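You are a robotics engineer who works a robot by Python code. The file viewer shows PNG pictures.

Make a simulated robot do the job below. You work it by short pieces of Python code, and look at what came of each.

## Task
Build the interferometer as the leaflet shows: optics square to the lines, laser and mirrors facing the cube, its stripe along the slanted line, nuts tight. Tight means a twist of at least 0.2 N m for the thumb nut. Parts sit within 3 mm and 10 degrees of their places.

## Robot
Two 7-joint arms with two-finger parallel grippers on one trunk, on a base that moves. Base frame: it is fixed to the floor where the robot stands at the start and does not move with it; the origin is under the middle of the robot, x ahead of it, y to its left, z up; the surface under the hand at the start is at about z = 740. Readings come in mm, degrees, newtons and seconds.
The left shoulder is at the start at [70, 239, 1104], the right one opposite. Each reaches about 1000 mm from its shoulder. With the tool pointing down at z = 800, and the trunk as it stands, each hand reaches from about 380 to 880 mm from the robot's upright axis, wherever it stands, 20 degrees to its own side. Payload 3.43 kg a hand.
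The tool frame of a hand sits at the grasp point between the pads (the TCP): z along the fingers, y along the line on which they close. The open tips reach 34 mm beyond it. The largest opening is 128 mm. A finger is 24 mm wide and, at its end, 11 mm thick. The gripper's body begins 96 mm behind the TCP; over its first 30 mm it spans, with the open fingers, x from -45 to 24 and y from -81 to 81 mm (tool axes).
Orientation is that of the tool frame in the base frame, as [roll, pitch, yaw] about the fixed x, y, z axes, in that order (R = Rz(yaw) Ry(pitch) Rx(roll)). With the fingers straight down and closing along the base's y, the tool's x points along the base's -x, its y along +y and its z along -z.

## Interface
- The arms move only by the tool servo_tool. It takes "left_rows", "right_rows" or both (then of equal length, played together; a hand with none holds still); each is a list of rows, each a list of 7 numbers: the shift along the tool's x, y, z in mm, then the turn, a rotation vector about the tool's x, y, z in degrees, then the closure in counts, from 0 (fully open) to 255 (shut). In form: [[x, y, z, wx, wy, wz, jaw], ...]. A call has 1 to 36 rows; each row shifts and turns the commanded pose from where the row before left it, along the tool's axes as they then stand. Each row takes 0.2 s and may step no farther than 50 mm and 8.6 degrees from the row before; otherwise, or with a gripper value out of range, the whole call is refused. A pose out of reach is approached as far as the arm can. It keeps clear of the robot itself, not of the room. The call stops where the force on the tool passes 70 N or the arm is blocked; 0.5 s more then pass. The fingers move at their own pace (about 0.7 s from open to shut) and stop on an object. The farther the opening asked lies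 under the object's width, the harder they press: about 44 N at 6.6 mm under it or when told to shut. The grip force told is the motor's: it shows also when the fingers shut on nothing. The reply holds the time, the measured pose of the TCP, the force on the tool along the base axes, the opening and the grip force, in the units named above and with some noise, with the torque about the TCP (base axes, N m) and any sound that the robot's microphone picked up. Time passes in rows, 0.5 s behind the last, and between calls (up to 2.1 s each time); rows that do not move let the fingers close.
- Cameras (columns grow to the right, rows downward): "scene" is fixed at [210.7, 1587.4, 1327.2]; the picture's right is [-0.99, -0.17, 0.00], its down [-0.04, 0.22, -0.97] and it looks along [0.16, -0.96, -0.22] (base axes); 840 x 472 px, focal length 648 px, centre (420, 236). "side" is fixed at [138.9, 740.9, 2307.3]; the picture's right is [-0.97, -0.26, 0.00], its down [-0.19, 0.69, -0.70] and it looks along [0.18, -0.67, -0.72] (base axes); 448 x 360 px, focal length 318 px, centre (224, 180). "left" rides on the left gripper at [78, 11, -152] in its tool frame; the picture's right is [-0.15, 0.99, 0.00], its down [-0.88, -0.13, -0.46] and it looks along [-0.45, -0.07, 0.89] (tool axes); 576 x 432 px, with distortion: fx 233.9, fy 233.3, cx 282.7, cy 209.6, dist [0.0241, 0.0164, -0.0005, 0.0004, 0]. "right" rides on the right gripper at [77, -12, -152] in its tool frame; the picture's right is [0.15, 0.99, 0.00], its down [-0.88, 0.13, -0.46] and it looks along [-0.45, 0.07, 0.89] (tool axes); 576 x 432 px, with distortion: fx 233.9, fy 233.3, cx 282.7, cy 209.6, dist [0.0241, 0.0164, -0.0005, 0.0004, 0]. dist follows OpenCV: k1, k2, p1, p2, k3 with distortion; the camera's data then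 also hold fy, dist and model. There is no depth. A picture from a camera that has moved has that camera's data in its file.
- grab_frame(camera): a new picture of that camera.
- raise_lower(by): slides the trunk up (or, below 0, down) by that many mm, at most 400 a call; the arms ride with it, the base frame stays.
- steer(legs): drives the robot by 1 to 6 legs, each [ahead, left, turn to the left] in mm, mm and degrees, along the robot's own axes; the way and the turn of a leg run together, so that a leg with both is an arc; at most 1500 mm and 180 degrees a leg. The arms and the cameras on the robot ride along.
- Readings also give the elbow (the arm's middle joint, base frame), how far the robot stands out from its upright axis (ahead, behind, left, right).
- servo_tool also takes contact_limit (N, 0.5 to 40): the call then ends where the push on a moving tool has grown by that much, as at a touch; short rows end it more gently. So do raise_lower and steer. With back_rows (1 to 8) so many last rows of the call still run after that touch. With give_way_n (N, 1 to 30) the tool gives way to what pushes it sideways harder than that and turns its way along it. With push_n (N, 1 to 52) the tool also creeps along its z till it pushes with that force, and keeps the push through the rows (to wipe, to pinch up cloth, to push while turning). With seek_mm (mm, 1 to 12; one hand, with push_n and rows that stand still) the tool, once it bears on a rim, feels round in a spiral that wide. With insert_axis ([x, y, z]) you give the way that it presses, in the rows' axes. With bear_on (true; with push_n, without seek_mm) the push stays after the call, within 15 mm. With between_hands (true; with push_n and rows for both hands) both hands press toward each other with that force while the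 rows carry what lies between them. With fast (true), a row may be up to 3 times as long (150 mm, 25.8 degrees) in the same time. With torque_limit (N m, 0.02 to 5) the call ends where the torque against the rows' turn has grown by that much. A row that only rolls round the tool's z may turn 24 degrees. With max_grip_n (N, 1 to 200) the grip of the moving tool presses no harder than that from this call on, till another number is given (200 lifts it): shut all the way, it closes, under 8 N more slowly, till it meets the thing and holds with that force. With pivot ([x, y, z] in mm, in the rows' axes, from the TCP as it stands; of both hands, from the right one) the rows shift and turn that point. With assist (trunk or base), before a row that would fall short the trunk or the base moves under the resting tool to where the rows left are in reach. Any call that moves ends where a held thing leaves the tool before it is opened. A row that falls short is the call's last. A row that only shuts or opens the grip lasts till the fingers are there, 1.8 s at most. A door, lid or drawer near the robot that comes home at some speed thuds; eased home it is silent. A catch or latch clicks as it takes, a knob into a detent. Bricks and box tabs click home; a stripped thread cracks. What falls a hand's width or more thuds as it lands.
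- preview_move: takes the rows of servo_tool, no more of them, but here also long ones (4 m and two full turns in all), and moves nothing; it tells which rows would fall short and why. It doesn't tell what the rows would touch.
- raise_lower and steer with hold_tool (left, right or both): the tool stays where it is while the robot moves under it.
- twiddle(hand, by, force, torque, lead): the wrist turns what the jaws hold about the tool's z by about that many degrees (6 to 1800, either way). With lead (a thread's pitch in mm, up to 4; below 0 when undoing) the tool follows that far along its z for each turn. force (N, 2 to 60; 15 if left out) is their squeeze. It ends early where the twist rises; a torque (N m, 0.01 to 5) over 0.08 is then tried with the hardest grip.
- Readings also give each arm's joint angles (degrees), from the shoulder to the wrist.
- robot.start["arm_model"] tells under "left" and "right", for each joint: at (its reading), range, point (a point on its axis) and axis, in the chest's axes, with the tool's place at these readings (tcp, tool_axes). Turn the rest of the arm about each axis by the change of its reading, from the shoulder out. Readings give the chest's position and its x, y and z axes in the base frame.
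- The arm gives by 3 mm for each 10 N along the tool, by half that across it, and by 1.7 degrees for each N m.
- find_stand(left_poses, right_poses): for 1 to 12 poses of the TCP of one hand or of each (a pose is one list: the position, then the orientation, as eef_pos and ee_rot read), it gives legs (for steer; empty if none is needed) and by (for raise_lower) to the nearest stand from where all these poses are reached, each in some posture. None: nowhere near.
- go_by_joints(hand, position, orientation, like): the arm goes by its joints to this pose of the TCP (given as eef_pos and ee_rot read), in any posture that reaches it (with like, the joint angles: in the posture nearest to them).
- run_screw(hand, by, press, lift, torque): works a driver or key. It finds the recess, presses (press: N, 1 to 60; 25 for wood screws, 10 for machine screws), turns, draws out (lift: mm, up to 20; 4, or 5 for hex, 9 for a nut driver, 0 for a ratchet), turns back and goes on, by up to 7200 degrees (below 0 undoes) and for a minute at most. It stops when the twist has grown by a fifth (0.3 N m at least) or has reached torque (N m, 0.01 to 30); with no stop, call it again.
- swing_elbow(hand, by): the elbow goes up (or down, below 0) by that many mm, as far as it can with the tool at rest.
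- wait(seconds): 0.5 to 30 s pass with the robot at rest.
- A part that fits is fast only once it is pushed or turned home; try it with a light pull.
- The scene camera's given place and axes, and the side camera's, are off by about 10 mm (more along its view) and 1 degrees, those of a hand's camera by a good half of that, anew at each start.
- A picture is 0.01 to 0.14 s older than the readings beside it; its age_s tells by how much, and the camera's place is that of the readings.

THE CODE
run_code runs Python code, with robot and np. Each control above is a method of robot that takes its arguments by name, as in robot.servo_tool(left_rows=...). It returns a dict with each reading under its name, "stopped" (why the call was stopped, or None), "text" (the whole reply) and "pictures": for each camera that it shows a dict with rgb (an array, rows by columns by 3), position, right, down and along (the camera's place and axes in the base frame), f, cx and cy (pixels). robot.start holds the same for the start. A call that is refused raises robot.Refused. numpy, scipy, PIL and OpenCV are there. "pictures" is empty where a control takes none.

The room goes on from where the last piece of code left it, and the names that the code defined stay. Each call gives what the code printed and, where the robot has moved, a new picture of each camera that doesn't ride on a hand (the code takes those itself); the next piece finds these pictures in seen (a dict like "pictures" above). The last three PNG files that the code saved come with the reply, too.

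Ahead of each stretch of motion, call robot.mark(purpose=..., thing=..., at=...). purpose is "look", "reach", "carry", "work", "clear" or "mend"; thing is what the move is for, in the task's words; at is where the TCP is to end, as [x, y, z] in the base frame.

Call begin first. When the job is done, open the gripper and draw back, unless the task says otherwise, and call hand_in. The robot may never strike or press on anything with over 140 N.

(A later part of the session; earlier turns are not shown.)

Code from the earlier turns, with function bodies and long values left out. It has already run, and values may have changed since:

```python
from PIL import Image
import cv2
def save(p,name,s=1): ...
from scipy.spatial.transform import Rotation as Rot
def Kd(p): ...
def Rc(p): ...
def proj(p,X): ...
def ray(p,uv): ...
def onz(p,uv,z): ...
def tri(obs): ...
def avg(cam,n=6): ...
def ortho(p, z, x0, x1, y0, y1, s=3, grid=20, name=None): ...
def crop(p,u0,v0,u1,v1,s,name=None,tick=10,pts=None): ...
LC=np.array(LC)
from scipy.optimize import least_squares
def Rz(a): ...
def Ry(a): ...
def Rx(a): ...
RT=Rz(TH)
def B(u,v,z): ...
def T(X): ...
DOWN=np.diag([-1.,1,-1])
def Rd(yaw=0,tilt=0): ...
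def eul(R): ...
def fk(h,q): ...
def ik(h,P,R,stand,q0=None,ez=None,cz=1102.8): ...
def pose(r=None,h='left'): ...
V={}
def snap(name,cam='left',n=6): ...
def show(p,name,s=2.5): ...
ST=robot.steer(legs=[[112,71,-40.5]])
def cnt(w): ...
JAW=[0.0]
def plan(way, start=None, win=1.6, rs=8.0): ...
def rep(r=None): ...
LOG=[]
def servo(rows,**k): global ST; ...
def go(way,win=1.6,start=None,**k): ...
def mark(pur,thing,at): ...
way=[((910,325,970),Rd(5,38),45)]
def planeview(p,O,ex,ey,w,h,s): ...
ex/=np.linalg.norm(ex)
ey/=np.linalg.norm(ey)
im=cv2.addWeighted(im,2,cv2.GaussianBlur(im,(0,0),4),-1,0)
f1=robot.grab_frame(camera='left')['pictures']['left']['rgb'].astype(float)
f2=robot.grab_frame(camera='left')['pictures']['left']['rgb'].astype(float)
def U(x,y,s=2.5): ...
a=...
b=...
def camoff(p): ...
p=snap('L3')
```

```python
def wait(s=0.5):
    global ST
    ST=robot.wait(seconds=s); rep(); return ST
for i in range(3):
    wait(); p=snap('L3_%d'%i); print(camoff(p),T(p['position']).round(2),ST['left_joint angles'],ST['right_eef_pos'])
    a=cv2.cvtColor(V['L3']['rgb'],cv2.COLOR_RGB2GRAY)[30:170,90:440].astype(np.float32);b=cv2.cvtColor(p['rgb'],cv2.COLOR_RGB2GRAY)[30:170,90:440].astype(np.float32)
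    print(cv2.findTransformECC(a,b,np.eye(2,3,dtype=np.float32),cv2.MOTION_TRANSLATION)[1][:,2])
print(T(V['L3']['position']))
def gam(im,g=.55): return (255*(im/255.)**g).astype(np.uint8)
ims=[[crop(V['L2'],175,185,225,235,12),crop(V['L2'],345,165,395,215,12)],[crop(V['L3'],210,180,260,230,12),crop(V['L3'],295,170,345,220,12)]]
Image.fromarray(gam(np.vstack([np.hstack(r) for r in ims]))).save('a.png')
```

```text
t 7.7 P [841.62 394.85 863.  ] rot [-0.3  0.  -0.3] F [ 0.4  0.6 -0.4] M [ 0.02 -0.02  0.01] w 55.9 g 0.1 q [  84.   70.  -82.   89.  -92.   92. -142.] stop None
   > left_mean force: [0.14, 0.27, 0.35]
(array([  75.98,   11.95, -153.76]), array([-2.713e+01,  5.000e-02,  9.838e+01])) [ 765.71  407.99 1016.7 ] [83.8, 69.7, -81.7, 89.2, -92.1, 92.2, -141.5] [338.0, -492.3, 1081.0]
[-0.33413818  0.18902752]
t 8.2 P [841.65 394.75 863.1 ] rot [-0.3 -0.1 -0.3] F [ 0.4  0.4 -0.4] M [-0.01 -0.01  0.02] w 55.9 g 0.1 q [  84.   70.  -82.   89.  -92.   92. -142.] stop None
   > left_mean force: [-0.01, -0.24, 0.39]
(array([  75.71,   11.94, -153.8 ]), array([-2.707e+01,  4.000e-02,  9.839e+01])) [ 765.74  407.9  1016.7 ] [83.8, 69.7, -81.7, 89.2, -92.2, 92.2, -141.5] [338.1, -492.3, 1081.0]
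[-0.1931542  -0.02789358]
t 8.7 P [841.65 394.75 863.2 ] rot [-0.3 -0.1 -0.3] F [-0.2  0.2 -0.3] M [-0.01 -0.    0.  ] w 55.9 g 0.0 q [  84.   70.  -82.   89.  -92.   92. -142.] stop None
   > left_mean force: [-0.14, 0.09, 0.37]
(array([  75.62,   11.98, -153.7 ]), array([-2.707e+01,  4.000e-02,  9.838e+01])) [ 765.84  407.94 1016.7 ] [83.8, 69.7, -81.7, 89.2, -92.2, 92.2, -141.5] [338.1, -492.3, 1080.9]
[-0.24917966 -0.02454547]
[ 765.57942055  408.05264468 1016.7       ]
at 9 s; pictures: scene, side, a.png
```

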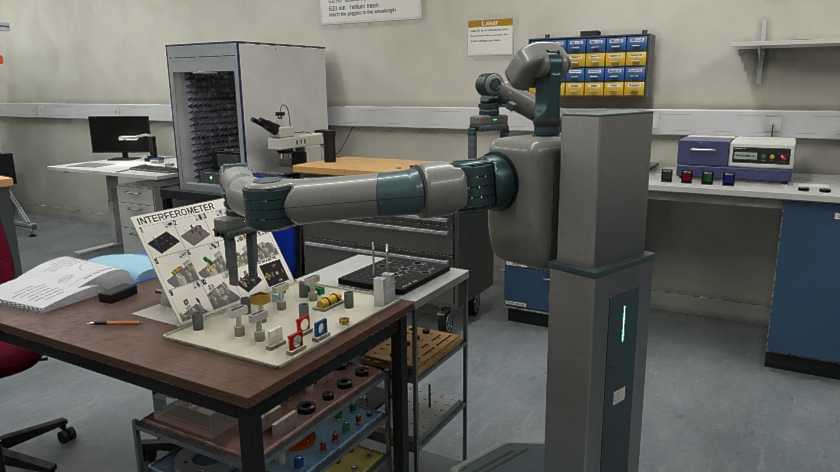

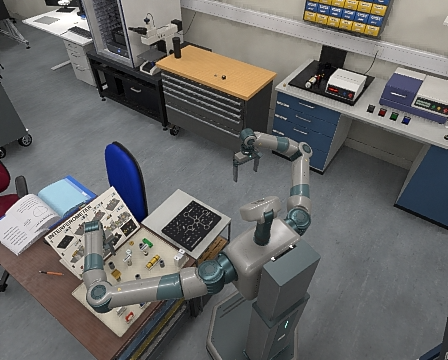

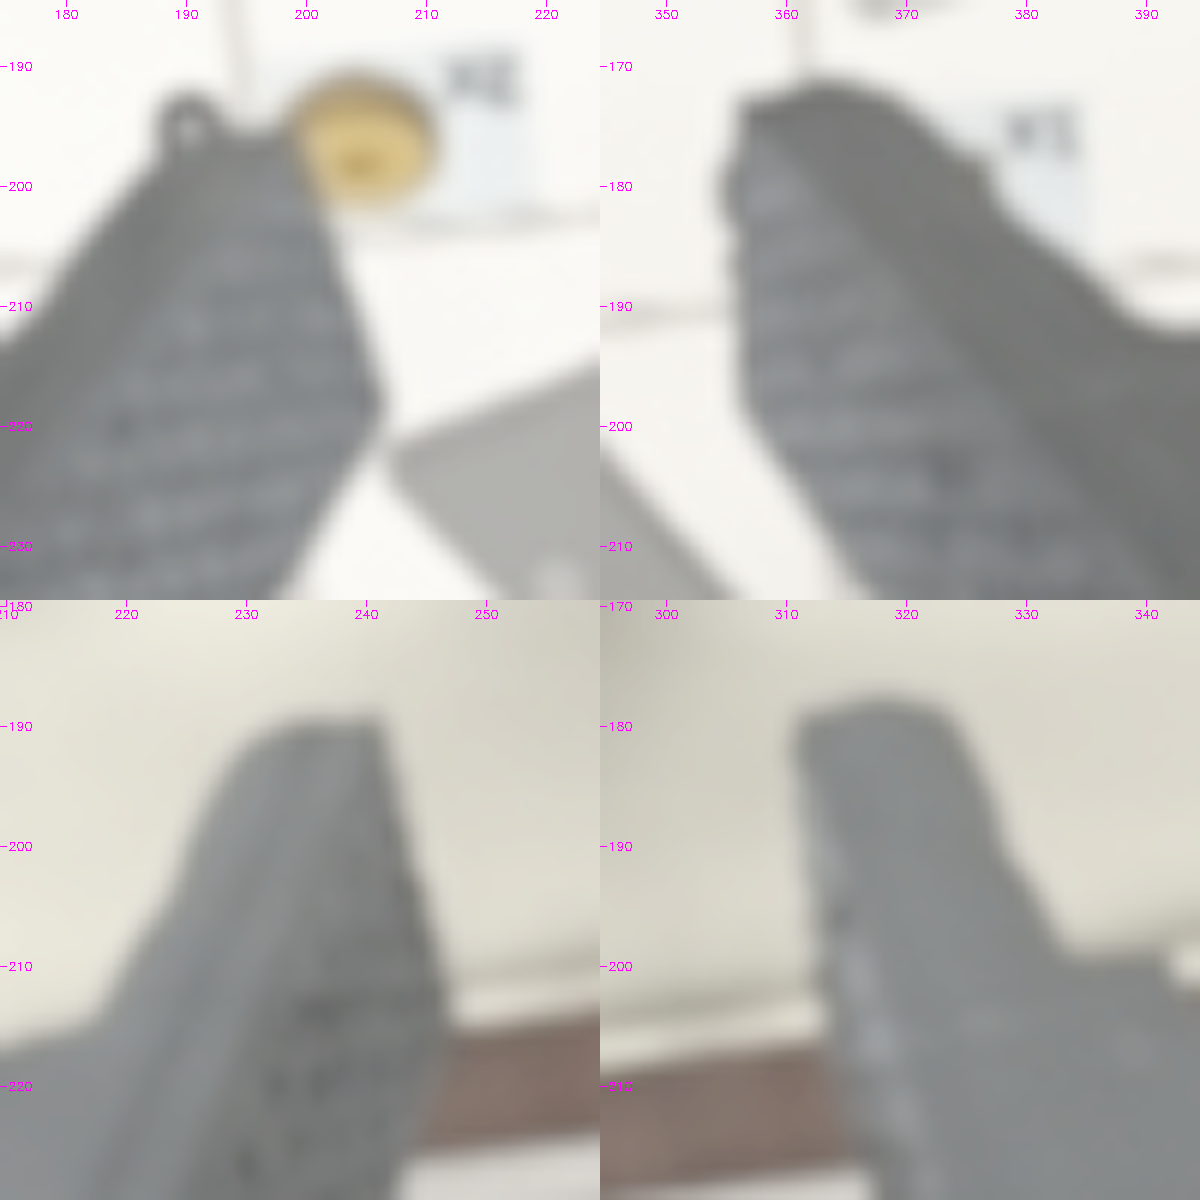

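```python
from scipy.ndimage import map_coordinates, gaussian_filter1d
RN=Rot.from_euler('xyz',[-27.08,0.04,98.44],degrees=True).as_matrix(); TN=np.array([78,11,-152.])
CAL=np.zeros(6); USE=['cam']
def toolpose(p,use=None):
    Rt=Rc(p).T@RN.T
    return (p['position']-Rt@TN if (use or USE[0])=='cam' else p['tcp']),Rt
def mk(p,t,Rt,cal):
    q=dict(p); M=Rt@Rot.from_rotvec(cal[3:6],degrees=True).as_matrix()@RN
    q['position']=t+Rt@(TN+cal[:3]); q['right'],q['down'],q['along']=M.T; q['t']=t;q['Rt']=Rt; return q
def cv_(p,cal=None,use=None):   # calibrated view in TABLE frame
    p=V[p] if isinstance(p,str) else p
    t,Rt=toolpose(p,use); return mk(p,T(t),RT.T@Rt,CAL if cal is None else cal)
def tv_(p,cal=None):  # view in tool frame
    p=V[p] if isinstance(p,str) else p
    return mk(p,np.zeros(3),np.eye(3),CAL if cal is None else cal)
def edges(q,X,Xn,rng=3.,mode='abs',thr=4):
    # X model pts, Xn = pts shifted along tangent; returns measured pts, normals, weights
    uv=proj(q,X); tg=proj(q,Xn)-uv; tg/=np.linalg.norm(tg,axis=1,keepdims=True)+1e-12; nn=np.c_[tg[:,1],-tg[:,0]]
    s=np.arange(-rng-1,rng+1.01,.125); P=uv[:,None]+s[None,:,None]*nn[:,None]
    pr=cv2.remap(q['rgb'].astype(np.float32),P[...,0].astype(np.float32),P[...,1].astype(np.float32),cv2.INTER_LINEAR)
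    if mode=='ridge': g=-gaussian_filter1d(pr.mean(2),6,axis=1,order=2,mode='nearest')*64
    else:
        d=gaussian_filter1d(pr,5,axis=1,order=1,mode='nearest')*8
        g=np.sqrt((d**2).mean(2)) if mode=='abs' else mode*d.mean(2)
    g=g[:,8:-8]; s=s[8:-8]; i=g.argmax(1); k=np.arange(len(i)); ok=(i>0)&(i<len(s)-1)&(g[k,i]>thr)&(uv[:,0]>4)&(uv[:,0]<q['rgb'].shape[1]-5)&(uv[:,1]>4)&(uv[:,1]<q['rgb'].shape[0]-5)
    i=np.clip(i,1,len(s)-2); a,b,c=g[k,i-1],g[k,i],g[k,i+1]; off=s[i]+.125*np.clip(.5*(a-c)/(a-2*b+c-1e-9),-1,1)
    return uv+off[:,None]*nn,nn,ok
def circ(C,r,th): return np.array(C,float)+r*np.c_[np.cos(th),np.sin(th),0*th]
def fitcircle(q,C,r,mode='abs',rng=3.,th=None,fixr=False,thr=4):
    th=np.linspace(0,2*np.pi,48,endpoint=False) if th is None else th; x=np.array([C[0],C[1],r],float)
    for it in range(4):
        m,nn,ok=edges(q,circ([x[0],x[1],C[2]],x[2],th),circ([x[0],x[1],C[2]],x[2],th+.01),rng if it<2 else 1.5,mode,thr)
        if ok.sum()<6: return None
        s=least_squares(lambda x:np.r_[((proj(q,circ([x[0],x[1],C[2]],x[2],th))-m)*nn).sum(1)[ok],(x[2]-r)*(100 if fixr else 0)],x,loss='soft_l1',f_scale=.2);x=s.x
    return np.array([x[0],x[1],C[2]]),round(x[2],2),round(np.std(s.fun),2),int(ok.sum())
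def rect(C,a,b,yaw,n=12,m=.8):
    t=np.linspace(-m,m,n); o=np.ones(n)
    P=np.r_[np.c_[o*a/2,t*b/2],np.c_[-t*a/2,o*b/2],np.c_[-o*a/2,-t*b/2],np.c_[t*a/2,-o*b/2]]
    D=np.r_[np.c_[0*o,o],np.c_[-o,0*o],np.c_[0*o,-o],np.c_[o,0*o]]
    f=lambda P:np.array(C,float)+np.c_[P,np.zeros(len(P))]@Rz(yaw).T
    return f(P),f(P+.1*D)
def fitrect(q,C,a,b,yaw=0,mode='abs',rng=3.,thr=3):
    x=np.array([C[0],C[1],a,b,yaw],float); F=lambda x:rect([x[0],x[1],C[2]],*x[2:])
    for it in range(4):
        m,nn,ok=edges(q,*F(x),rng if it<2 else 1.5,mode,thr)
        s=least_squares(lambda x:np.r_[((proj(q,F(x)[0])-m)*nn).sum(1)[ok],.02*(x[2]-a),.02*(x[3]-b)],x,loss='soft_l1',f_scale=.2);x=s.x
    return np.array([x[0],x[1],C[2]]),x[2:].round(2),round(np.std(s.fun),2),ok.reshape(4,-1).sum(1)
np.set_printoptions(precision=2,suppress=True,linewidth=200)
OBS={};PT={}
def addc(view,name,px,z,r,mode):
    q=cv_(view); C=onz(q,px,z)[0] if px is not None else PT[name]
    f=fitcircle(q,C,r,mode); print(view,name,f)
    if f is not None and f[2]<.45 and f[3]>30: OBS[view,name]=proj(q,f[0])[0]; PT.setdefault(name,f[0])
for n,a in dict(H1=(421,499),H2=(543,553)).items(): addc('L0',n,U(*a,2),790,6.5,-1)
for n,a in dict(H1=(966,217),H2=(1246,153),H3=(1020,467),H4=(1333,402)).items(): addc('L1',n,U(*a),790,6.5,-1)
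for n,a in dict(H3=(229,396),H4=(702,443),H5=(1059,439)).items(): addc('L3_2',n,U(*a),790,6.5,-1)
for n,a in dict(cube=(66,455),lens=(138,466),screen=(42,383),m1=(86,521)).items(): addc('L0',n,U(*a,2),768,15,'ridge')
for n,a in dict(cube=(528,498),lens=(596,465),screen=(463,412),m1=(588,581)).items(): addc('L1',n,U(*a),768,15,'ridge')
FING=[(128,-1,1,(199,195)),(128,-1,-1,(207,219.3)),(128,1,1,(356,173)),(128,1,-1,(356.3,198.5)),(55.9,-1,1,(241.3,189)),(55.9,-1,-1,(247.5,213.5)),(55.9,1,1,(310.7,179.3))]
def fres(cal,fw,dw):
    q=tv_('L3',cal); return (proj(q,[[sx*fw,sy*(w/2+dw),34] for w,sy,sx,_ in FING])-np.array([f[3] for f in FING])).ravel()
s=least_squares(lambda x:np.r_[fres(x[:6],x[6],x[7])/.3,x[:3]/4,x[3:6]/.5,(x[6]-12)/1,x[7]/.5],np.r_[np.zeros(6),12,0]);print(s.x,s.fun[:14]*.3)
```

```text
L0 H1 (array([633.93, 229.28, 790.  ]), np.float64(6.14), np.float64(0.2), 48)
L0 H2 (array([678.94, 361.67, 790.  ]), np.float64(8.2), np.float64(0.4), 48)
L1 H1 (array([630.46, 230.34, 790.  ]), np.float64(6.77), np.float64(0.07), 48)
L1 H2 (array([673.62, 363.17, 790.  ]), np.float64(6.93), np.float64(0.11), 48)
L1 H3 (array([795.63, 219.91, 790.  ]), np.float64(6.58), np.float64(0.06), 48)
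L1 H4 (array([843.94, 397.4 , 790.  ]), np.float64(9.11), np.float64(0.51), 41)
L3_2 H3 (array([798.47, 215.19, 790.  ]), np.float64(7.15), np.float64(0.08), 48)
L3_2 H4 (array([844.22, 392.48, 790.  ]), np.float64(6.98), np.float64(0.06), 48)
L3_2 H5 (array([864.4 , 534.31, 790.  ]), np.float64(7.04), np.float64(0.11), 48)
L0 cube (array([662.92, -99.56, 768.  ]), np.float64(14.68), np.float64(0.11), 48)
L0 lens (array([663.4 , -40.16, 768.  ]), np.float64(14.53), np.float64(0.1), 48)
L0 screen (array([587.72, -99.35, 768.  ]), np.float64(14.66), np.float64(0.07), 48)
L0 m1 (array([743.87, -99.95, 768.  ]), np.float64(14.58), np.float64(0.1), 48)
L1 cube (array([ 661.52, -101.93,  768.  ]), np.float64(14.76), np.float64(0.08), 48)
L1 lens (array([661.99, -42.28, 768.  ]), np.float64(14.72), np.float64(0.04), 48)
L1 screen (array([ 586.1 , -101.58,  768.  ]), np.float64(14.77), np.float64(0.06), 48)
L1 m1 (array([ 742.79, -102.46,  768.  ]), np.float64(14.61), np.float64(0.07), 48)
[-0.35  3.69  6.64 -0.28  0.19  0.07 11.48  0.59] [-0.12  0.15  0.03 -0.3   0.01 -0.26 -0.12  0.26  0.18  0.14  0.02  0.02  0.02 -0.03]
at 9 s; pictures: none, as the robot has not moved
```

```python
CAL=s.x[:6].copy()
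def addr(view,name,px,z,a,b,yaw=0,mode='abs'):
    q=cv_(view); C=onz(q,px,z)[0] if px is not None else PT[name]
    f=fitrect(q,C,a,b,yaw,mode); print(view,name,f)
    if f[2]<.45: OBS[view,name]=proj(q,f[0])[0]; PT.setdefault(name,f[0])
OBS.pop(('L0','H2'),None)
addc('L0','H2',U(543,553,2),788,6,-1);addc('L1','H4',U(1333,402),788,6,-1)
addr('L1','M1',U(1043,419),815,8,42,0,-1);addr('L3_2','M1',U(113,276),815,8,42,0,-1)
addr('L1','M2',U(1229,380),815,16,50);addr('L3_2','M2',U(463,323),815,16,50)
addc('L0','Va',U(292,446,2),824,3.3,-1);addc('L1','Va',U(765,201),824,3.3,-1)
def addp(name,d):
    X,e=tri([(cv_(v),px) for v,px in d.items()]); PT[name]=X; print(name,X,e)
    for v,px in d.items(): OBS[v,name]=np.array(px)
addp('lf1',{'L2':U(178,117),'L3_2':U(227,617),'L1':U(917,612)});addp('lf2',{'L2':U(1135,41),'L3_2':U(1015,517)})
addp('lf3',{'L2':U(223,144),'L3_2':U(247,629)});addp('lf4',{'L2':U(425,134),'L3_2':U(406,613)});addp('lf5',{'L2':U(254,306),'L3_2':U(195,770)});addp('lf6',{'L2':U(448,291),'L3_2':U(373,749)})
def BA(use,verbose=False,sp=.4,sr=.06,loose=('L0','L1')):
    from scipy.sparse import lil_matrix
    names=[n for n in PT if sum(k[1]==n for k in OBS)>1]; ks=[k for k in OBS if k[1] in names]; views=sorted({k[0] for k in ks})
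    tp={v:toolpose(V[v],use) for v in views}; nv=len(views)
    idx={v:[names.index(k[1]) for k in ks if k[0]==v] for v in views}; ob={v:np.array([OBS[k] for k in ks if k[0]==v]) for v in views}
    sg={v:np.array([[.5 if k[1].startswith('lf') else .2] for k in ks if k[0]==v]) for v in views}
    def f(x):
        cal=x[:6]; r=[fres(cal,x[6],x[7])/.3,cal[:3]/5,cal[3:]/.6,[(x[6]-12)/1,x[7]/.5]]; P=x[8+6*nv:].reshape(-1,3)
        for i,v in enumerate(views):
            d=x[8+6*i:14+6*i]; q=mk(V[v],T(tp[v][0])+d[:3],Rot.from_rotvec(d[3:],degrees=True).as_matrix()@RT.T@tp[v][1],cal); k=3 if v in loose else 1
            r+=[((proj(q,P[idx[v]])-ob[v])/sg[v]).ravel(),d[:3]/sp/k,d[3:]/sr/k]
        return np.concatenate(r)
    s=least_squares(f,np.r_[CAL,12,0,np.zeros(6*nv),np.ravel([PT[n] for n in names])],loss='soft_l1',f_scale=2)
    print(use,'cost',round(s.cost,1),'n',len(ks),'cal',s.x[:8],'sd',np.sqrt(np.diag(np.linalg.inv(s.jac.T@s.jac)))[:6])
    P=dict(zip(names,s.x[8+6*nv:].reshape(-1,3)))
    if verbose:
        for i,v in enumerate(views): print('  ',v,s.x[8+6*i:14+6*i])
        for n in names: print('  ',n,P[n])
    return s.x[:6],P
c1,P1=BA('cam',1);c2,P2=BA('tcp',1)
```

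```text
L0 H2 (array([670.56, 365.26, 788.  ]), np.float64(8.03), np.float64(0.41), 48)
L1 H4 (array([843.03, 399.4 , 788.  ]), np.float64(8.94), np.float64(0.53), 41)
L1 M1 (array([751.99, 233.76, 815.  ]), array([ 7.16, 39.85, -0.06]), np.float64(0.09), array([12, 12, 12, 12]))
L3_2 M1 (array([755.89, 235.95, 815.  ]), array([ 8.13, 39.21,  0.79]), np.float64(0.13), array([ 7,  5, 12, 12]))
L1 M2 (array([779.41, 327.32, 815.  ]), array([ 7.21, 44.12,  0.49]), np.float64(0.13), array([12, 12, 12, 12]))
L3_2 M2 (array([782.45, 330.43, 815.  ]), array([15.8 , 47.41,  0.78]), np.float64(0.1), array([12, 12, 12, 12]))
L0 Va (array([564.  , 139.53, 824.  ]), np.float64(3.08), np.float64(0.07), 48)
L1 Va (array([569.55, 135.99, 824.  ]), np.float64(3.48), np.float64(0.08), 48)
lf1 [915.42 125.36 742.75] [array([-1.2, -2.7]), array([ 0.7, -1. ]), array([0.4, 1.7])]
lf2 [915.54 541.33 750.19] [array([-0.1,  0.3]), array([-0.1, -0.2])]
lf3 [920.33 142.19 755.04] [array([-0.9, -1.6]), array([0.2, 1. ])]
lf4 [922.12 226.87 754.58] [array([0.1, 0.2]), array([-0. , -0.1])]
lf5 [958.39 138.83 810.05] [array([-0.1, -0.1]), array([0. , 0.1])]
lf6 [954.11 228.08 815.25] [array([0.2, 0.6]), array([-0.1, -0.6])]
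cam cost 17.8 n 33 cal [ 1.08  3.92  7.   -0.21 -0.23  0.05 11.53  0.65] sd [0.87 0.63 0.73 0.17 0.24 0.11]
   L0 [ 0.35  0.39  0.6  -0.07 -0.07  0.08]
   L1 [ 0.59 -0.09  0.6   0.02 -0.22  0.18]
   L2 [-0.21 -0.09  0.08 -0.    0.02 -0.04]
   L3_2 [ 0.11  0.06 -0.22  0.02 -0.    0.01]
   H1 [633.49 234.85 784.53]
   H2 [675.98 366.56 787.11]
   H3 [797.6  224.47 787.55]
   cube [ 667.34 -100.19  755.49]
   lens [667.5  -39.49 756.16]
   screen [590.69 -99.51 755.7 ]
   m1 [ 750.34 -101.23  755.1 ]
   M1 [756.   234.82 813.17]
   M2 [782.85 329.68 812.84]
   Va [571.71 135.84 818.01]
   lf1 [917.05 125.92 745.4 ]
   lf2 [917.89 542.94 747.64]
   lf3 [920.96 143.23 757.09]
   lf4 [922.83 226.66 754.89]
   lf5 [958.57 138.88 811.  ]
   lf6 [954.59 227.7  815.65]
tcp cost 20.8 n 33 cal [ 1.1   4.21  5.52 -0.15 -0.07  0.07 11.59  1.  ] sd [0.89 0.64 0.8  0.17 0.24 0.11]
   L0 [ 0.32  0.36  0.51 -0.04 -0.07  0.09]
   L1 [ 0.51 -0.17  0.77 -0.02 -0.22  0.18]
   L2 [-0.58 -0.06 -0.14  0.01  0.05 -0.04]
   L3_2 [ 0.43  0.04  0.    0.01 -0.02  0.02]
   H1 [630.81 233.85 784.17]
   H2 [673.44 365.84 786.48]
   H3 [794.91 223.18 787.31]
   cube [ 664.37 -101.64  755.75]
   lens [664.59 -40.92 756.25]
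   screen [ 587.67 -101.02  756.07]
   m1 [ 747.36 -102.61  755.25]
   M1 [753.33 233.57 813.06]
   M2 [780.25 328.53 812.48]
   Va [568.97 134.67 817.98]
   lf1 [914.5  124.25 744.93]
   lf2 [916.15 542.52 745.96]
   lf3 [918.99 140.91 755.88]
   lf4 [920.87 224.77 753.61]
   lf5 [956.93 136.54 809.86]
   lf6 [952.95 225.84 814.53]
at 9 s; pictures: none, as the robot has not moved
```

```python
CAL=c1;PT.update(P1)
def cur():
    p=robot.grab_frame(camera='left')['pictures']['left']; return toolpose(p,'cam')
CMD=[None]
def chain(rows):
    if CMD[0] is None: CMD[0]=cur()
    p,R=CMD[0]
    for r in rows: p=p+R@np.array(r[:3]); R=R@Rot.from_rotvec(r[3:6],degrees=True).as_matrix()
    CMD[0]=(p,R)
def rep(r=None):
    r=ST if r is None else r
    p,R=pose(r); c,Rq=cur(); e=eul(RT.T@Rq@DOWN)
    print('t',r['time_s'],'C',T(c),'tcp-C',T(p-c).round(1),'rot',e,'F',T(r['left_ft_force']).round(1),'M',T(r['left_torque']),'w',r['left_grip_width'],'g',r['left_grasp_force'],'q',np.round(r['left_joint angles']).astype(int),'stop',r['stopped'])
    if CMD[0] is not None: print('    chain',T(CMD[0][0]),eul(RT.T@CMD[0][1]@DOWN))
    for l in r['text'].split('\n'):
        if not l.startswith(('time_s','left_e','left_ft_force:','left_torque','left_gr','left_joint','left joints allow','right_','trunk tr','robot x','stands','chest')): print('   >',l)
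def servo(rows,**k):
    global ST
    old=CMD[0]; chain(rows)
    try: ST=robot.servo_tool(left_rows=rows,**k)
    except Exception: CMD[0]=old; raise
    JAW[0]=rows[-1][6]; LOG.append({a:b for a,b in ST.items() if a!='pictures'}); rep(); return ST
def go(way,win=1.6,start=None,**k):
    rows=plan(way,win=win,start=cur() if start is None else start); assert len(rows)<=36,len(rows)
    if len(rows)>6:
        t=robot.preview_move(left_rows=rows)['text']; assert t.startswith('every row'),t
    print('aim',np.array(way[-1][0],float)); return servo(rows,**k)
q=cv_('L3_2')
for n,a in dict(H3=(229,396),H4=(702,443),H5=(1059,439)).items():
    f=fitcircle(q,onz(q,U(*a),787)[0],7,-1); PT[n]=f[0]; print(n,f,fitcircle(q,f[0],11.5,'abs',2))
H=PT['H4']
mark('reach','post holder',(H[0],H[1],799))
go([((H[0],H[1],835),Rd(0),25,cnt(44)),((H[0],H[1],799),Rd(0),20)])
p=snap('L4');show(p,'a.png');q=cv_('L4');f=fitcircle(q,H,7,-1);print(f,fitcircle(q,f[0],11.5,'abs',2))
```

```text
H3 (array([797.53, 223.74, 787.  ]), np.float64(6.99), np.float64(0.08), 48) (array([797.51, 223.88, 787.  ]), np.float64(12.33), np.float64(0.22), 47)
H4 (array([842.78, 397.36, 787.  ]), np.float64(6.87), np.float64(0.06), 48) (array([842.35, 397.46, 787.  ]), np.float64(12.32), np.float64(0.29), 46)
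H5 (array([862.99, 537.16, 787.  ]), np.float64(6.96), np.float64(0.1), 48) (array([862.78, 536.8 , 787.  ]), np.float64(12.4), np.float64(0.36), 42)
aim [842.78 397.36 799.  ]
t 10.4 C [839.43 399.8  796.38] tcp-C [-1.6 -1.7 -1. ] rot [-0.02 -0.2   0.12] F [-0.4  0.6  0.6] M [ 0.03 -0.02 -0.03] w 43.1 g 0.0 q [  79   70  -85   89  -94   84 -141] stop None
    chain [842.78 397.36 799.  ] [ 0.  0. -0.]
(array([841.41, 398.39, 787.  ]), np.float64(6.91), np.float64(0.26), 48) (array([840.77, 398.43, 787.  ]), np.float64(12.24), np.float64(0.21), 43)
at 10 s; pictures: scene, side, a.png
```

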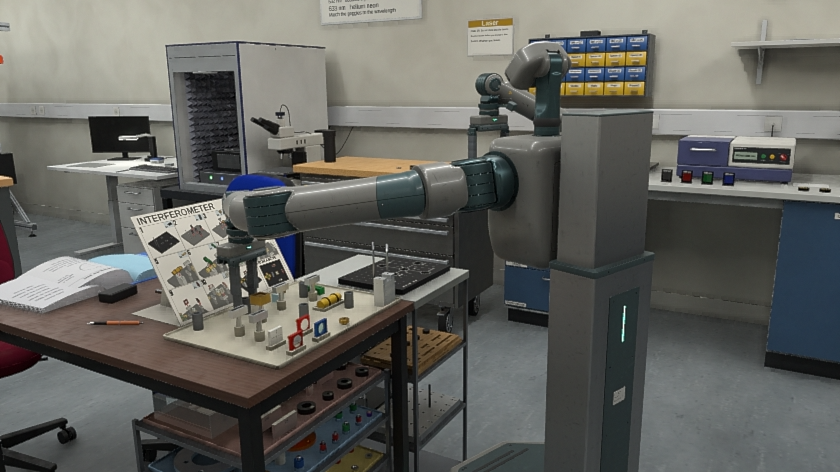

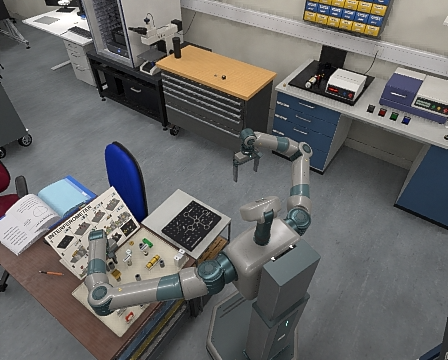

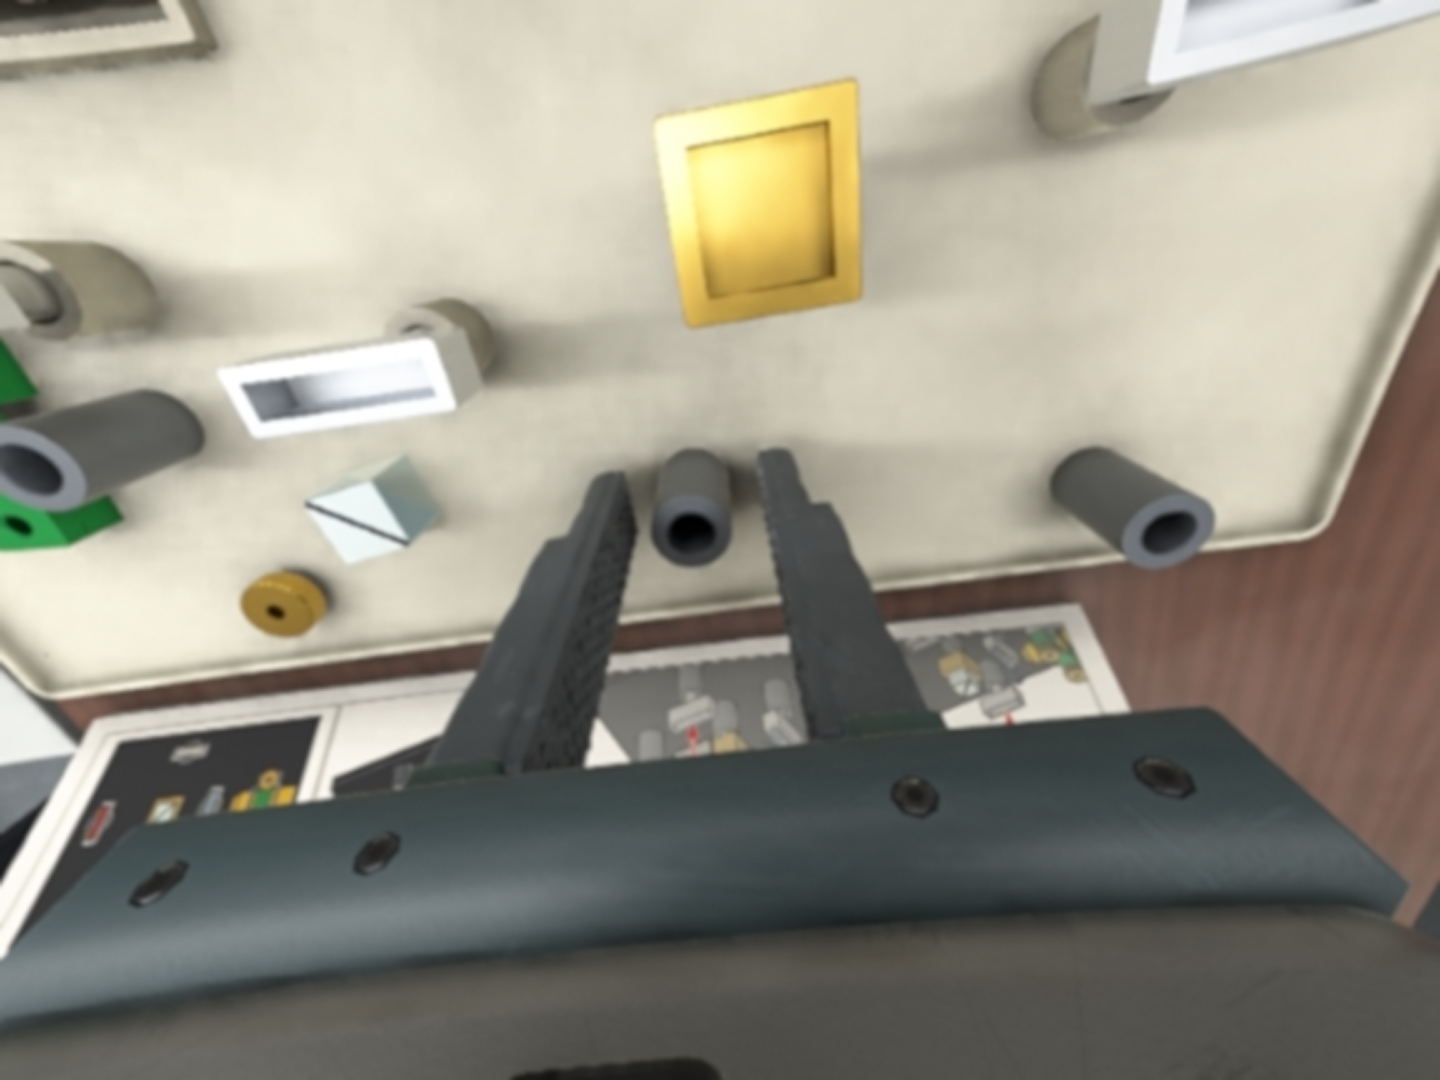

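```python
print(ST['robot x, y, heading'],ST['chest position'],V['L4']['age_s'])
wait(); print(ST['robot x, y, heading'],ST['chest position'])
p=snap('L4b');q=cv_('L4b');f=fitcircle(q,H,7,-1);print(f,fitcircle(q,f[0],11.5,'abs',2))
addr('L3_2','G',U(750,198),815,36,36);addr('L4b','G',U(763,210),815,36,36)
addc('L4b','H4',None,787,7,-1);addc('L4b','H5',None,787,7,-1);addr('L4b','M2',None,813,16,48)
addc('L3_2','N2',U(377,521),755,2.5,-1);addc('L4b','N2',U(275,611),755,2.5,-1)
OBS['L4b','lf1']=U(95,719);OBS['L4b','lf2']=U(1079,604);OBS['L4b','lf3']=U(119,741);OBS['L4b','lf4']=U(324,715)
c1,P1=BA('cam',1);c2,P2=BA('tcp',0)
```

```text
[130.8, 27.9, -39.7] [130.7, 26.8, 1102.7] 0.035
t 10.9 C [839.55 399.81 796.39] tcp-C [-1.6 -1.6 -0.9] rot [-0.03 -0.21  0.13] F [-0.5 -0.1  0.4] M [ 0.    0.02 -0.01] w 43.1 g 0.0 q [  79   70  -85   89  -94   84 -141] stop None
    chain [842.78 397.36 799.  ] [ 0.  0. -0.]
   > left_mean force: [-0.08, -0.16, 0.06]
[130.8, 27.9, -39.7] [130.8, 26.7, 1102.7]
(array([841.55, 398.44, 787.  ]), np.float64(6.87), np.float64(0.22), 48) (array([840.87, 398.48, 787.  ]), np.float64(12.23), np.float64(0.27), 44)
L3_2 G (array([761.86, 424.74, 815.  ]), array([35.29, 36.  ,  0.49]), np.float64(0.26), array([12, 12, 12, 12]))
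L4b G (array([761.21, 425.79, 815.  ]), array([35.7 , 35.92,  0.68]), np.float64(0.43), array([12, 12, 12, 12]))
L4b H4 (array([841.55, 398.44, 787.  ]), np.float64(6.87), np.float64(0.22), 48)
L4b H5 (array([861.97, 537.41, 787.  ]), np.float64(7.13), np.float64(0.18), 48)
L4b M2 (array([781.35, 328.61, 812.84]), array([15.61, 52.65,  0.5 ]), np.float64(0.38), array([12, 12, 11,  7]))
L3_2 N2 (array([869.59, 233.09, 755.  ]), np.float64(2.61), np.float64(0.06), 48)
L4b N2 (array([868.5, 233.6, 755. ]), np.float64(2.74), np.float64(0.07), 48)
cam cost 36.8 n 46 cal [ 1.31  3.72  6.68 -0.25 -0.25 -0.02 11.56  0.74] sd [0.74 0.56 0.71 0.15 0.2  0.1 ]
   L0 [ 0.45  0.51  1.09 -0.05 -0.14  0.06]
   L1 [ 0.41  0.42  1.02  0.11 -0.2   0.15]
   L2 [-0.18 -0.15 -0.07 -0.    0.02 -0.06]
   L3_2 [-0.54  0.19 -0.01  0.03 -0.    0.01]
   L4b [ 0.71 -0.14 -0.13 -0.02  0.    0.03]
   H1 [632.87 235.55 786.63]
   H2 [675.13 366.93 789.46]
   H3 [796.85 225.51 789.02]
   H4 [842.57 397.99 786.21]
   H5 [862.67 537.91 786.53]
   cube [666.69 -98.22 757.57]
   lens [666.85 -37.8  758.23]
   screen [590.37 -97.68 757.61]
   m1 [749.26 -99.08 757.39]
   M1 [755.42 235.79 814.54]
   M2 [781.68 330.03 815.38]
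   Va [571.32 136.7  819.76]
   lf1 [916.5  126.59 745.81]
   lf2 [918.   543.31 746.56]
   lf3 [922.44 141.2  754.54]
   lf4 [923.92 225.83 753.11]
   lf5 [958.25 139.03 811.26]
   lf6 [954.36 227.65 815.74]
   G [761.45 423.27 839.93]
   N2 [869.27 233.45 755.11]
tcp cost 38.5 n 46 cal [ 1.63  3.99  5.41 -0.19 -0.19 -0.01 11.63  1.07] sd [0.74 0.58 0.75 0.15 0.19 0.1 ]
at 11 s; pictures: scene, side
```

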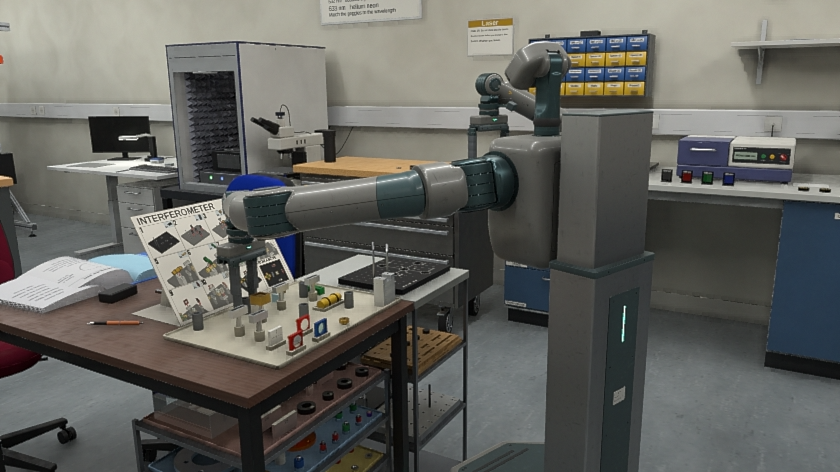

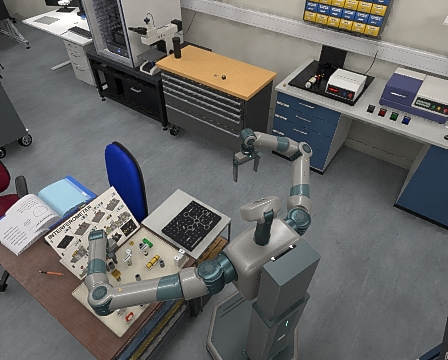

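```python
OBS.pop(('L4b','G'));OBS.pop(('L4b','M2'))
def C(): return T(cur()[0])
def rel(d,jaw=None,n=1):
    R=cur()[1]; return [[float(x) for x in list(R.T@B(*d)/n)+[0,0,0,JAW[0] if jaw is None else jaw]] for _ in range(n)]
def still(jaw=None,n=1): return [[0,0,0,0,0,0,JAW[0] if jaw is None else jaw] for _ in range(n)]
print(C()+[1.6,-1.4,0])
servo(rel((1.6,-1.4,0),cnt(34))+still(255))
p=snap('L5');show(p,'a.png');q=cv_('L5')
print(ST['chest position'])
for n,r in(('H4',7),('H5',7),('N2',2.6)): print(n,fitcircle(q,[*P1[n][:2],787 if r>5 else 755],r,-1))
```

```text
[841.15 398.41 796.39]
t 11.6 C [840.87 398.43 796.58] tcp-C [-1.1 -1.1 -0.8] rot [-0.   -0.06  0.16] F [0.1 0.8 0.6] M [ 0.01 -0.02  0.  ] w 23.3 g 43.8 q [  79   69  -85   88  -94   84 -141] stop None
    chain [844.37 395.96 798.99] [ 0.  0. -0.]
[130.9, 26.7, 1102.7]
H4 (array([842.61, 398.19, 787.  ]), np.float64(6.87), np.float64(0.2), 48)
H5 (array([860.94, 537.32, 787.  ]), np.float64(7.14), np.float64(0.12), 48)
N2 (array([867.44, 234.1 , 755.  ]), np.float64(2.74), np.float64(0.06), 48)
at 12 s; pictures: scene, side, a.png
```

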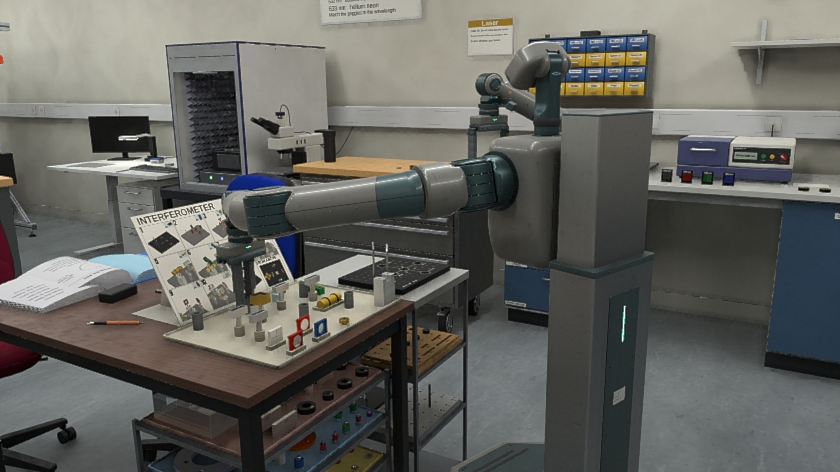

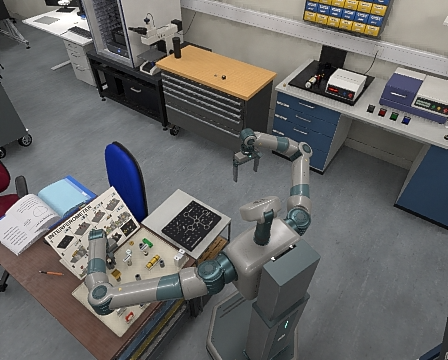

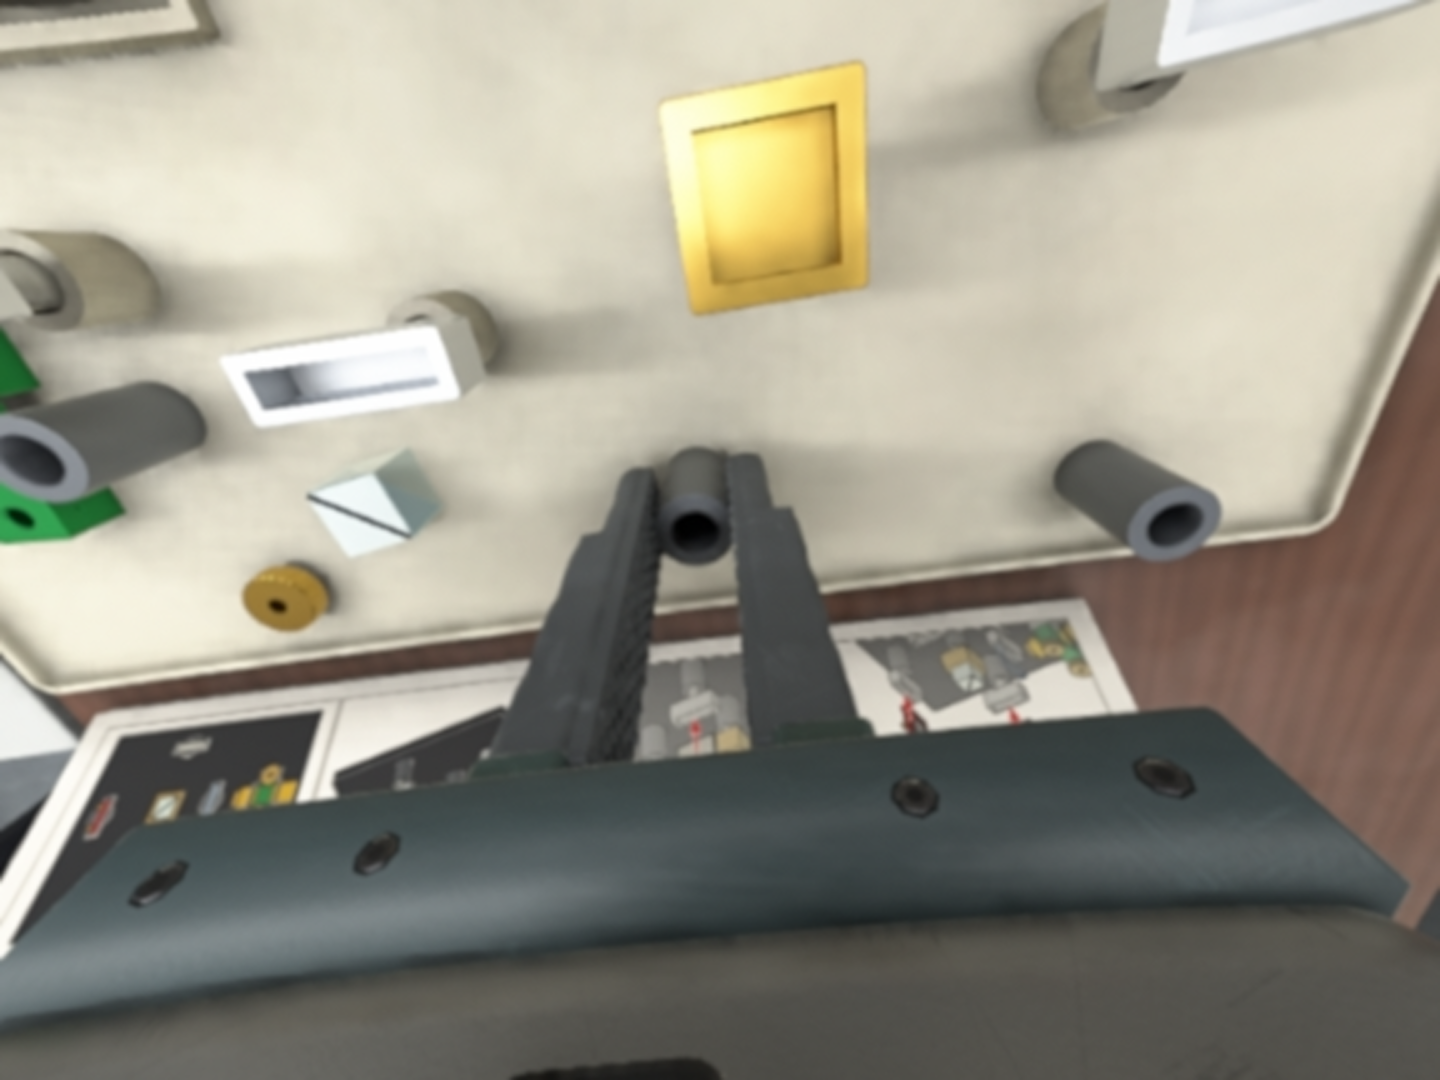

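```python
CAL=c1;PT.update({k:v for k,v in P1.items() if k!='G'})
mark('carry','post holder',(748,-99,802))
c=C(); go([((c[0],c[1],885),Rd(0),35),((748,-99,895),Rd(0),48)],win=2.2)
p=snap('L6');show(p,'a.png');q=cv_('L6')
PT['m2']=np.array([666,-180,757.5])
for n in('cube','lens','screen','m1','m2'): addc('L6',n,None,757.5,15,'ridge')
```

```text
aim [748. -99. 895.]
t 16.0 C [745.32 -99.77 895.39] tcp-C [ 0.5 -0.6 -0.4] rot [ 0.12 -0.16  0.24] F [ 0.3  0.3 -0.4] M [-0.04 -0.01 -0.01] w 23.3 g 44.0 q [ 90  18 -84  85 -91  96 -94] stop None
    chain [ 750.23 -101.21  897.51] [-0.    0.06 -0.16]
L6 cube (array([662.38, -99.3 , 757.57]), np.float64(15.06), np.float64(0.05), 48)
L6 lens (array([662.65, -38.77, 758.23]), np.float64(15.06), np.float64(0.05), 48)
L6 screen None
L6 m1 (array([745.27, -99.75, 757.39]), np.float64(15.09), np.float64(0.06), 48)
L6 m2 (array([ 662.03, -181.92,  757.5 ]), np.float64(15.01), np.float64(0.05), 48)
at 16 s; pictures: scene, side, a.png
```

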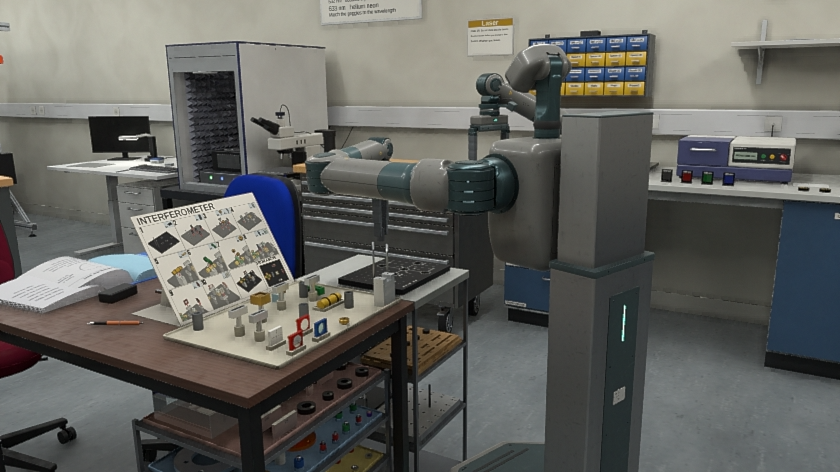

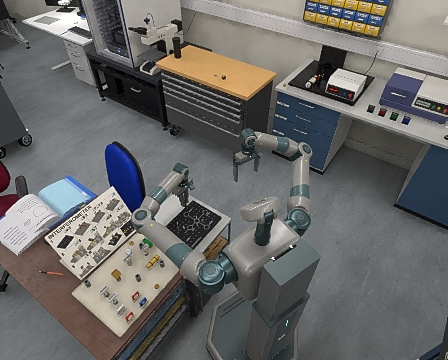

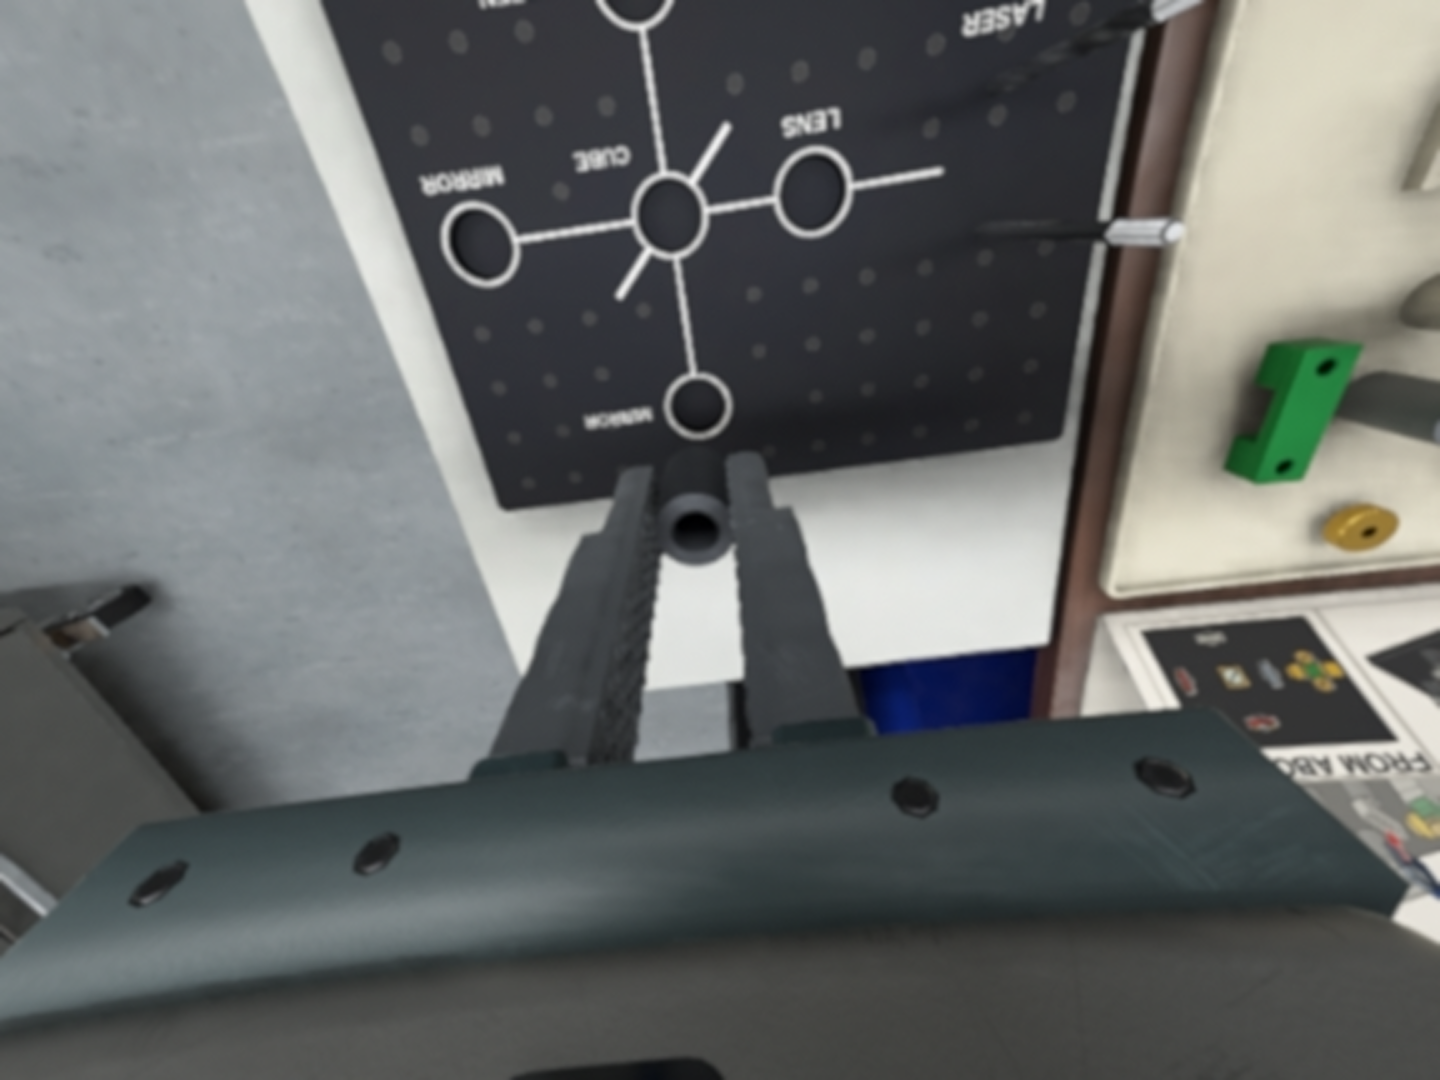

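```python
q=cv_('L6')
im=ortho(q,757.5,560,800,-240,90,4.5,20); Image.fromarray(gam(im,.7)).save('a.png')
from scipy.ndimage import gaussian_laplace, maximum_filter
im=ortho(q,757.5,560,800,-240,90,4,0).astype(float).mean(2)
g=-gaussian_laplace(im,8)*64; mx=(g==maximum_filter(g,31))&(g>3)&(maximum_filter(im,61)<135)
D=np.array([(800-(r+.5)/4,90-(c+.5)/4,g[r,c]) for r,c in zip(*np.nonzero(mx))]); print(np.c_[D[:,:2]-[662.38,-99.3],D[:,2]].round(1).tolist())
```

```text
[[137.5, 1.4, 12.2], [132.0, -17.6, 13.8], [131.2, -10.3, 14.2], [127.0, 10.7, 10.5], [121.0, 10.9, 9.6], [114.5, -44.3, 10.7], [114.0, 11.7, 12.4], [113.5, 24.7, 10.4], [112.5, -31.6, 13.9], [112.2, 158.7, 6.2], [112.0, 133.4, 6.9], [112.0, 81.9, 6.6], [111.7, 107.9, 6.6], [111.7, 57.2, 6.6], [111.0, -69.6, 9.8], [110.7, 32.9, 5.2], [110.5, -94.3, 9.6], [105.7, 181.7, 30.5], [86.7, 158.7, 7.9], [86.7, 133.4, 7.6], [86.5, 82.2, 9.1], [86.2, 107.9, 8.4], [86.2, 57.2, 9.7], [85.5, -69.3, 10.2], [85.5, -94.3, 11.4], [61.7, 158.7, 8.9], [61.5, 107.7, 10.2], [61.5, 57.2, 11.9], [61.2, 133.2, 9.1], [61.2, 82.2, 11.0], [60.7, 32.2, 12.1], [60.7, -43.6, 12.9], [60.2, -68.8, 12.3], [60.2, -94.1, 12.0], [36.2, 158.9, 10.4], [36.0, 133.4, 10.9], [36.0, 107.9, 10.2], [35.7, 82.4, 11.6], [35.7, 57.7, 13.4], [35.5, 31.9, 13.9], [35.0, -43.6, 13.5], [35.0, -69.1, 13.5], [35.0, -94.1, 13.0], [25.7, 149.7, 8.7], [25.0, 142.9, 7.2], [24.2, 136.2, 6.6], [-14.3, 158.9, 11.6], [-14.3, 108.2, 13.1], [-14.5, 133.4, 13.7], [-15.3, -43.1, 14.9], [-24.5, 138.2, 4.2], [-29.5, 150.7, 8.6], [-32.3, 167.9, 7.5], [-39.0, 171.4, 12.5], [-40.0, 108.2, 13.3], [-40.0, 83.2, 13.3], [-40.0, 32.7, 14.3], [-40.3, 57.9, 13.9], [-40.3, -18.1, 14.5], [-40.5, -43.3, 14.2], [-40.8, 159.4, 21.2], [-40.8, -68.3, 13.6], [-40.8, -93.6, 14.1], [-50.8, 105.7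, 12.1], [-52.0, 98.2, 12.6], [-55.0, 79.4, 12.9], [-55.8, 74.7, 12.9], [-58.0, 59.9, 13.3], [-59.5, 50.2, 13.2], [-61.5, 36.7, 13.1], [-63.3, 24.7, 13.3], [-65.8, -42.8, 13.5], [-65.8, -68.1, 13.6], [-65.8, -93.3, 13.6], [-70.8, -31.8, 13.9], [-75.3, -68.8, 13.5], [-76.8, -82.8, 13.4], [-78.3, -97.1, 13.5]]
at 16 s; pictures: a.png
```

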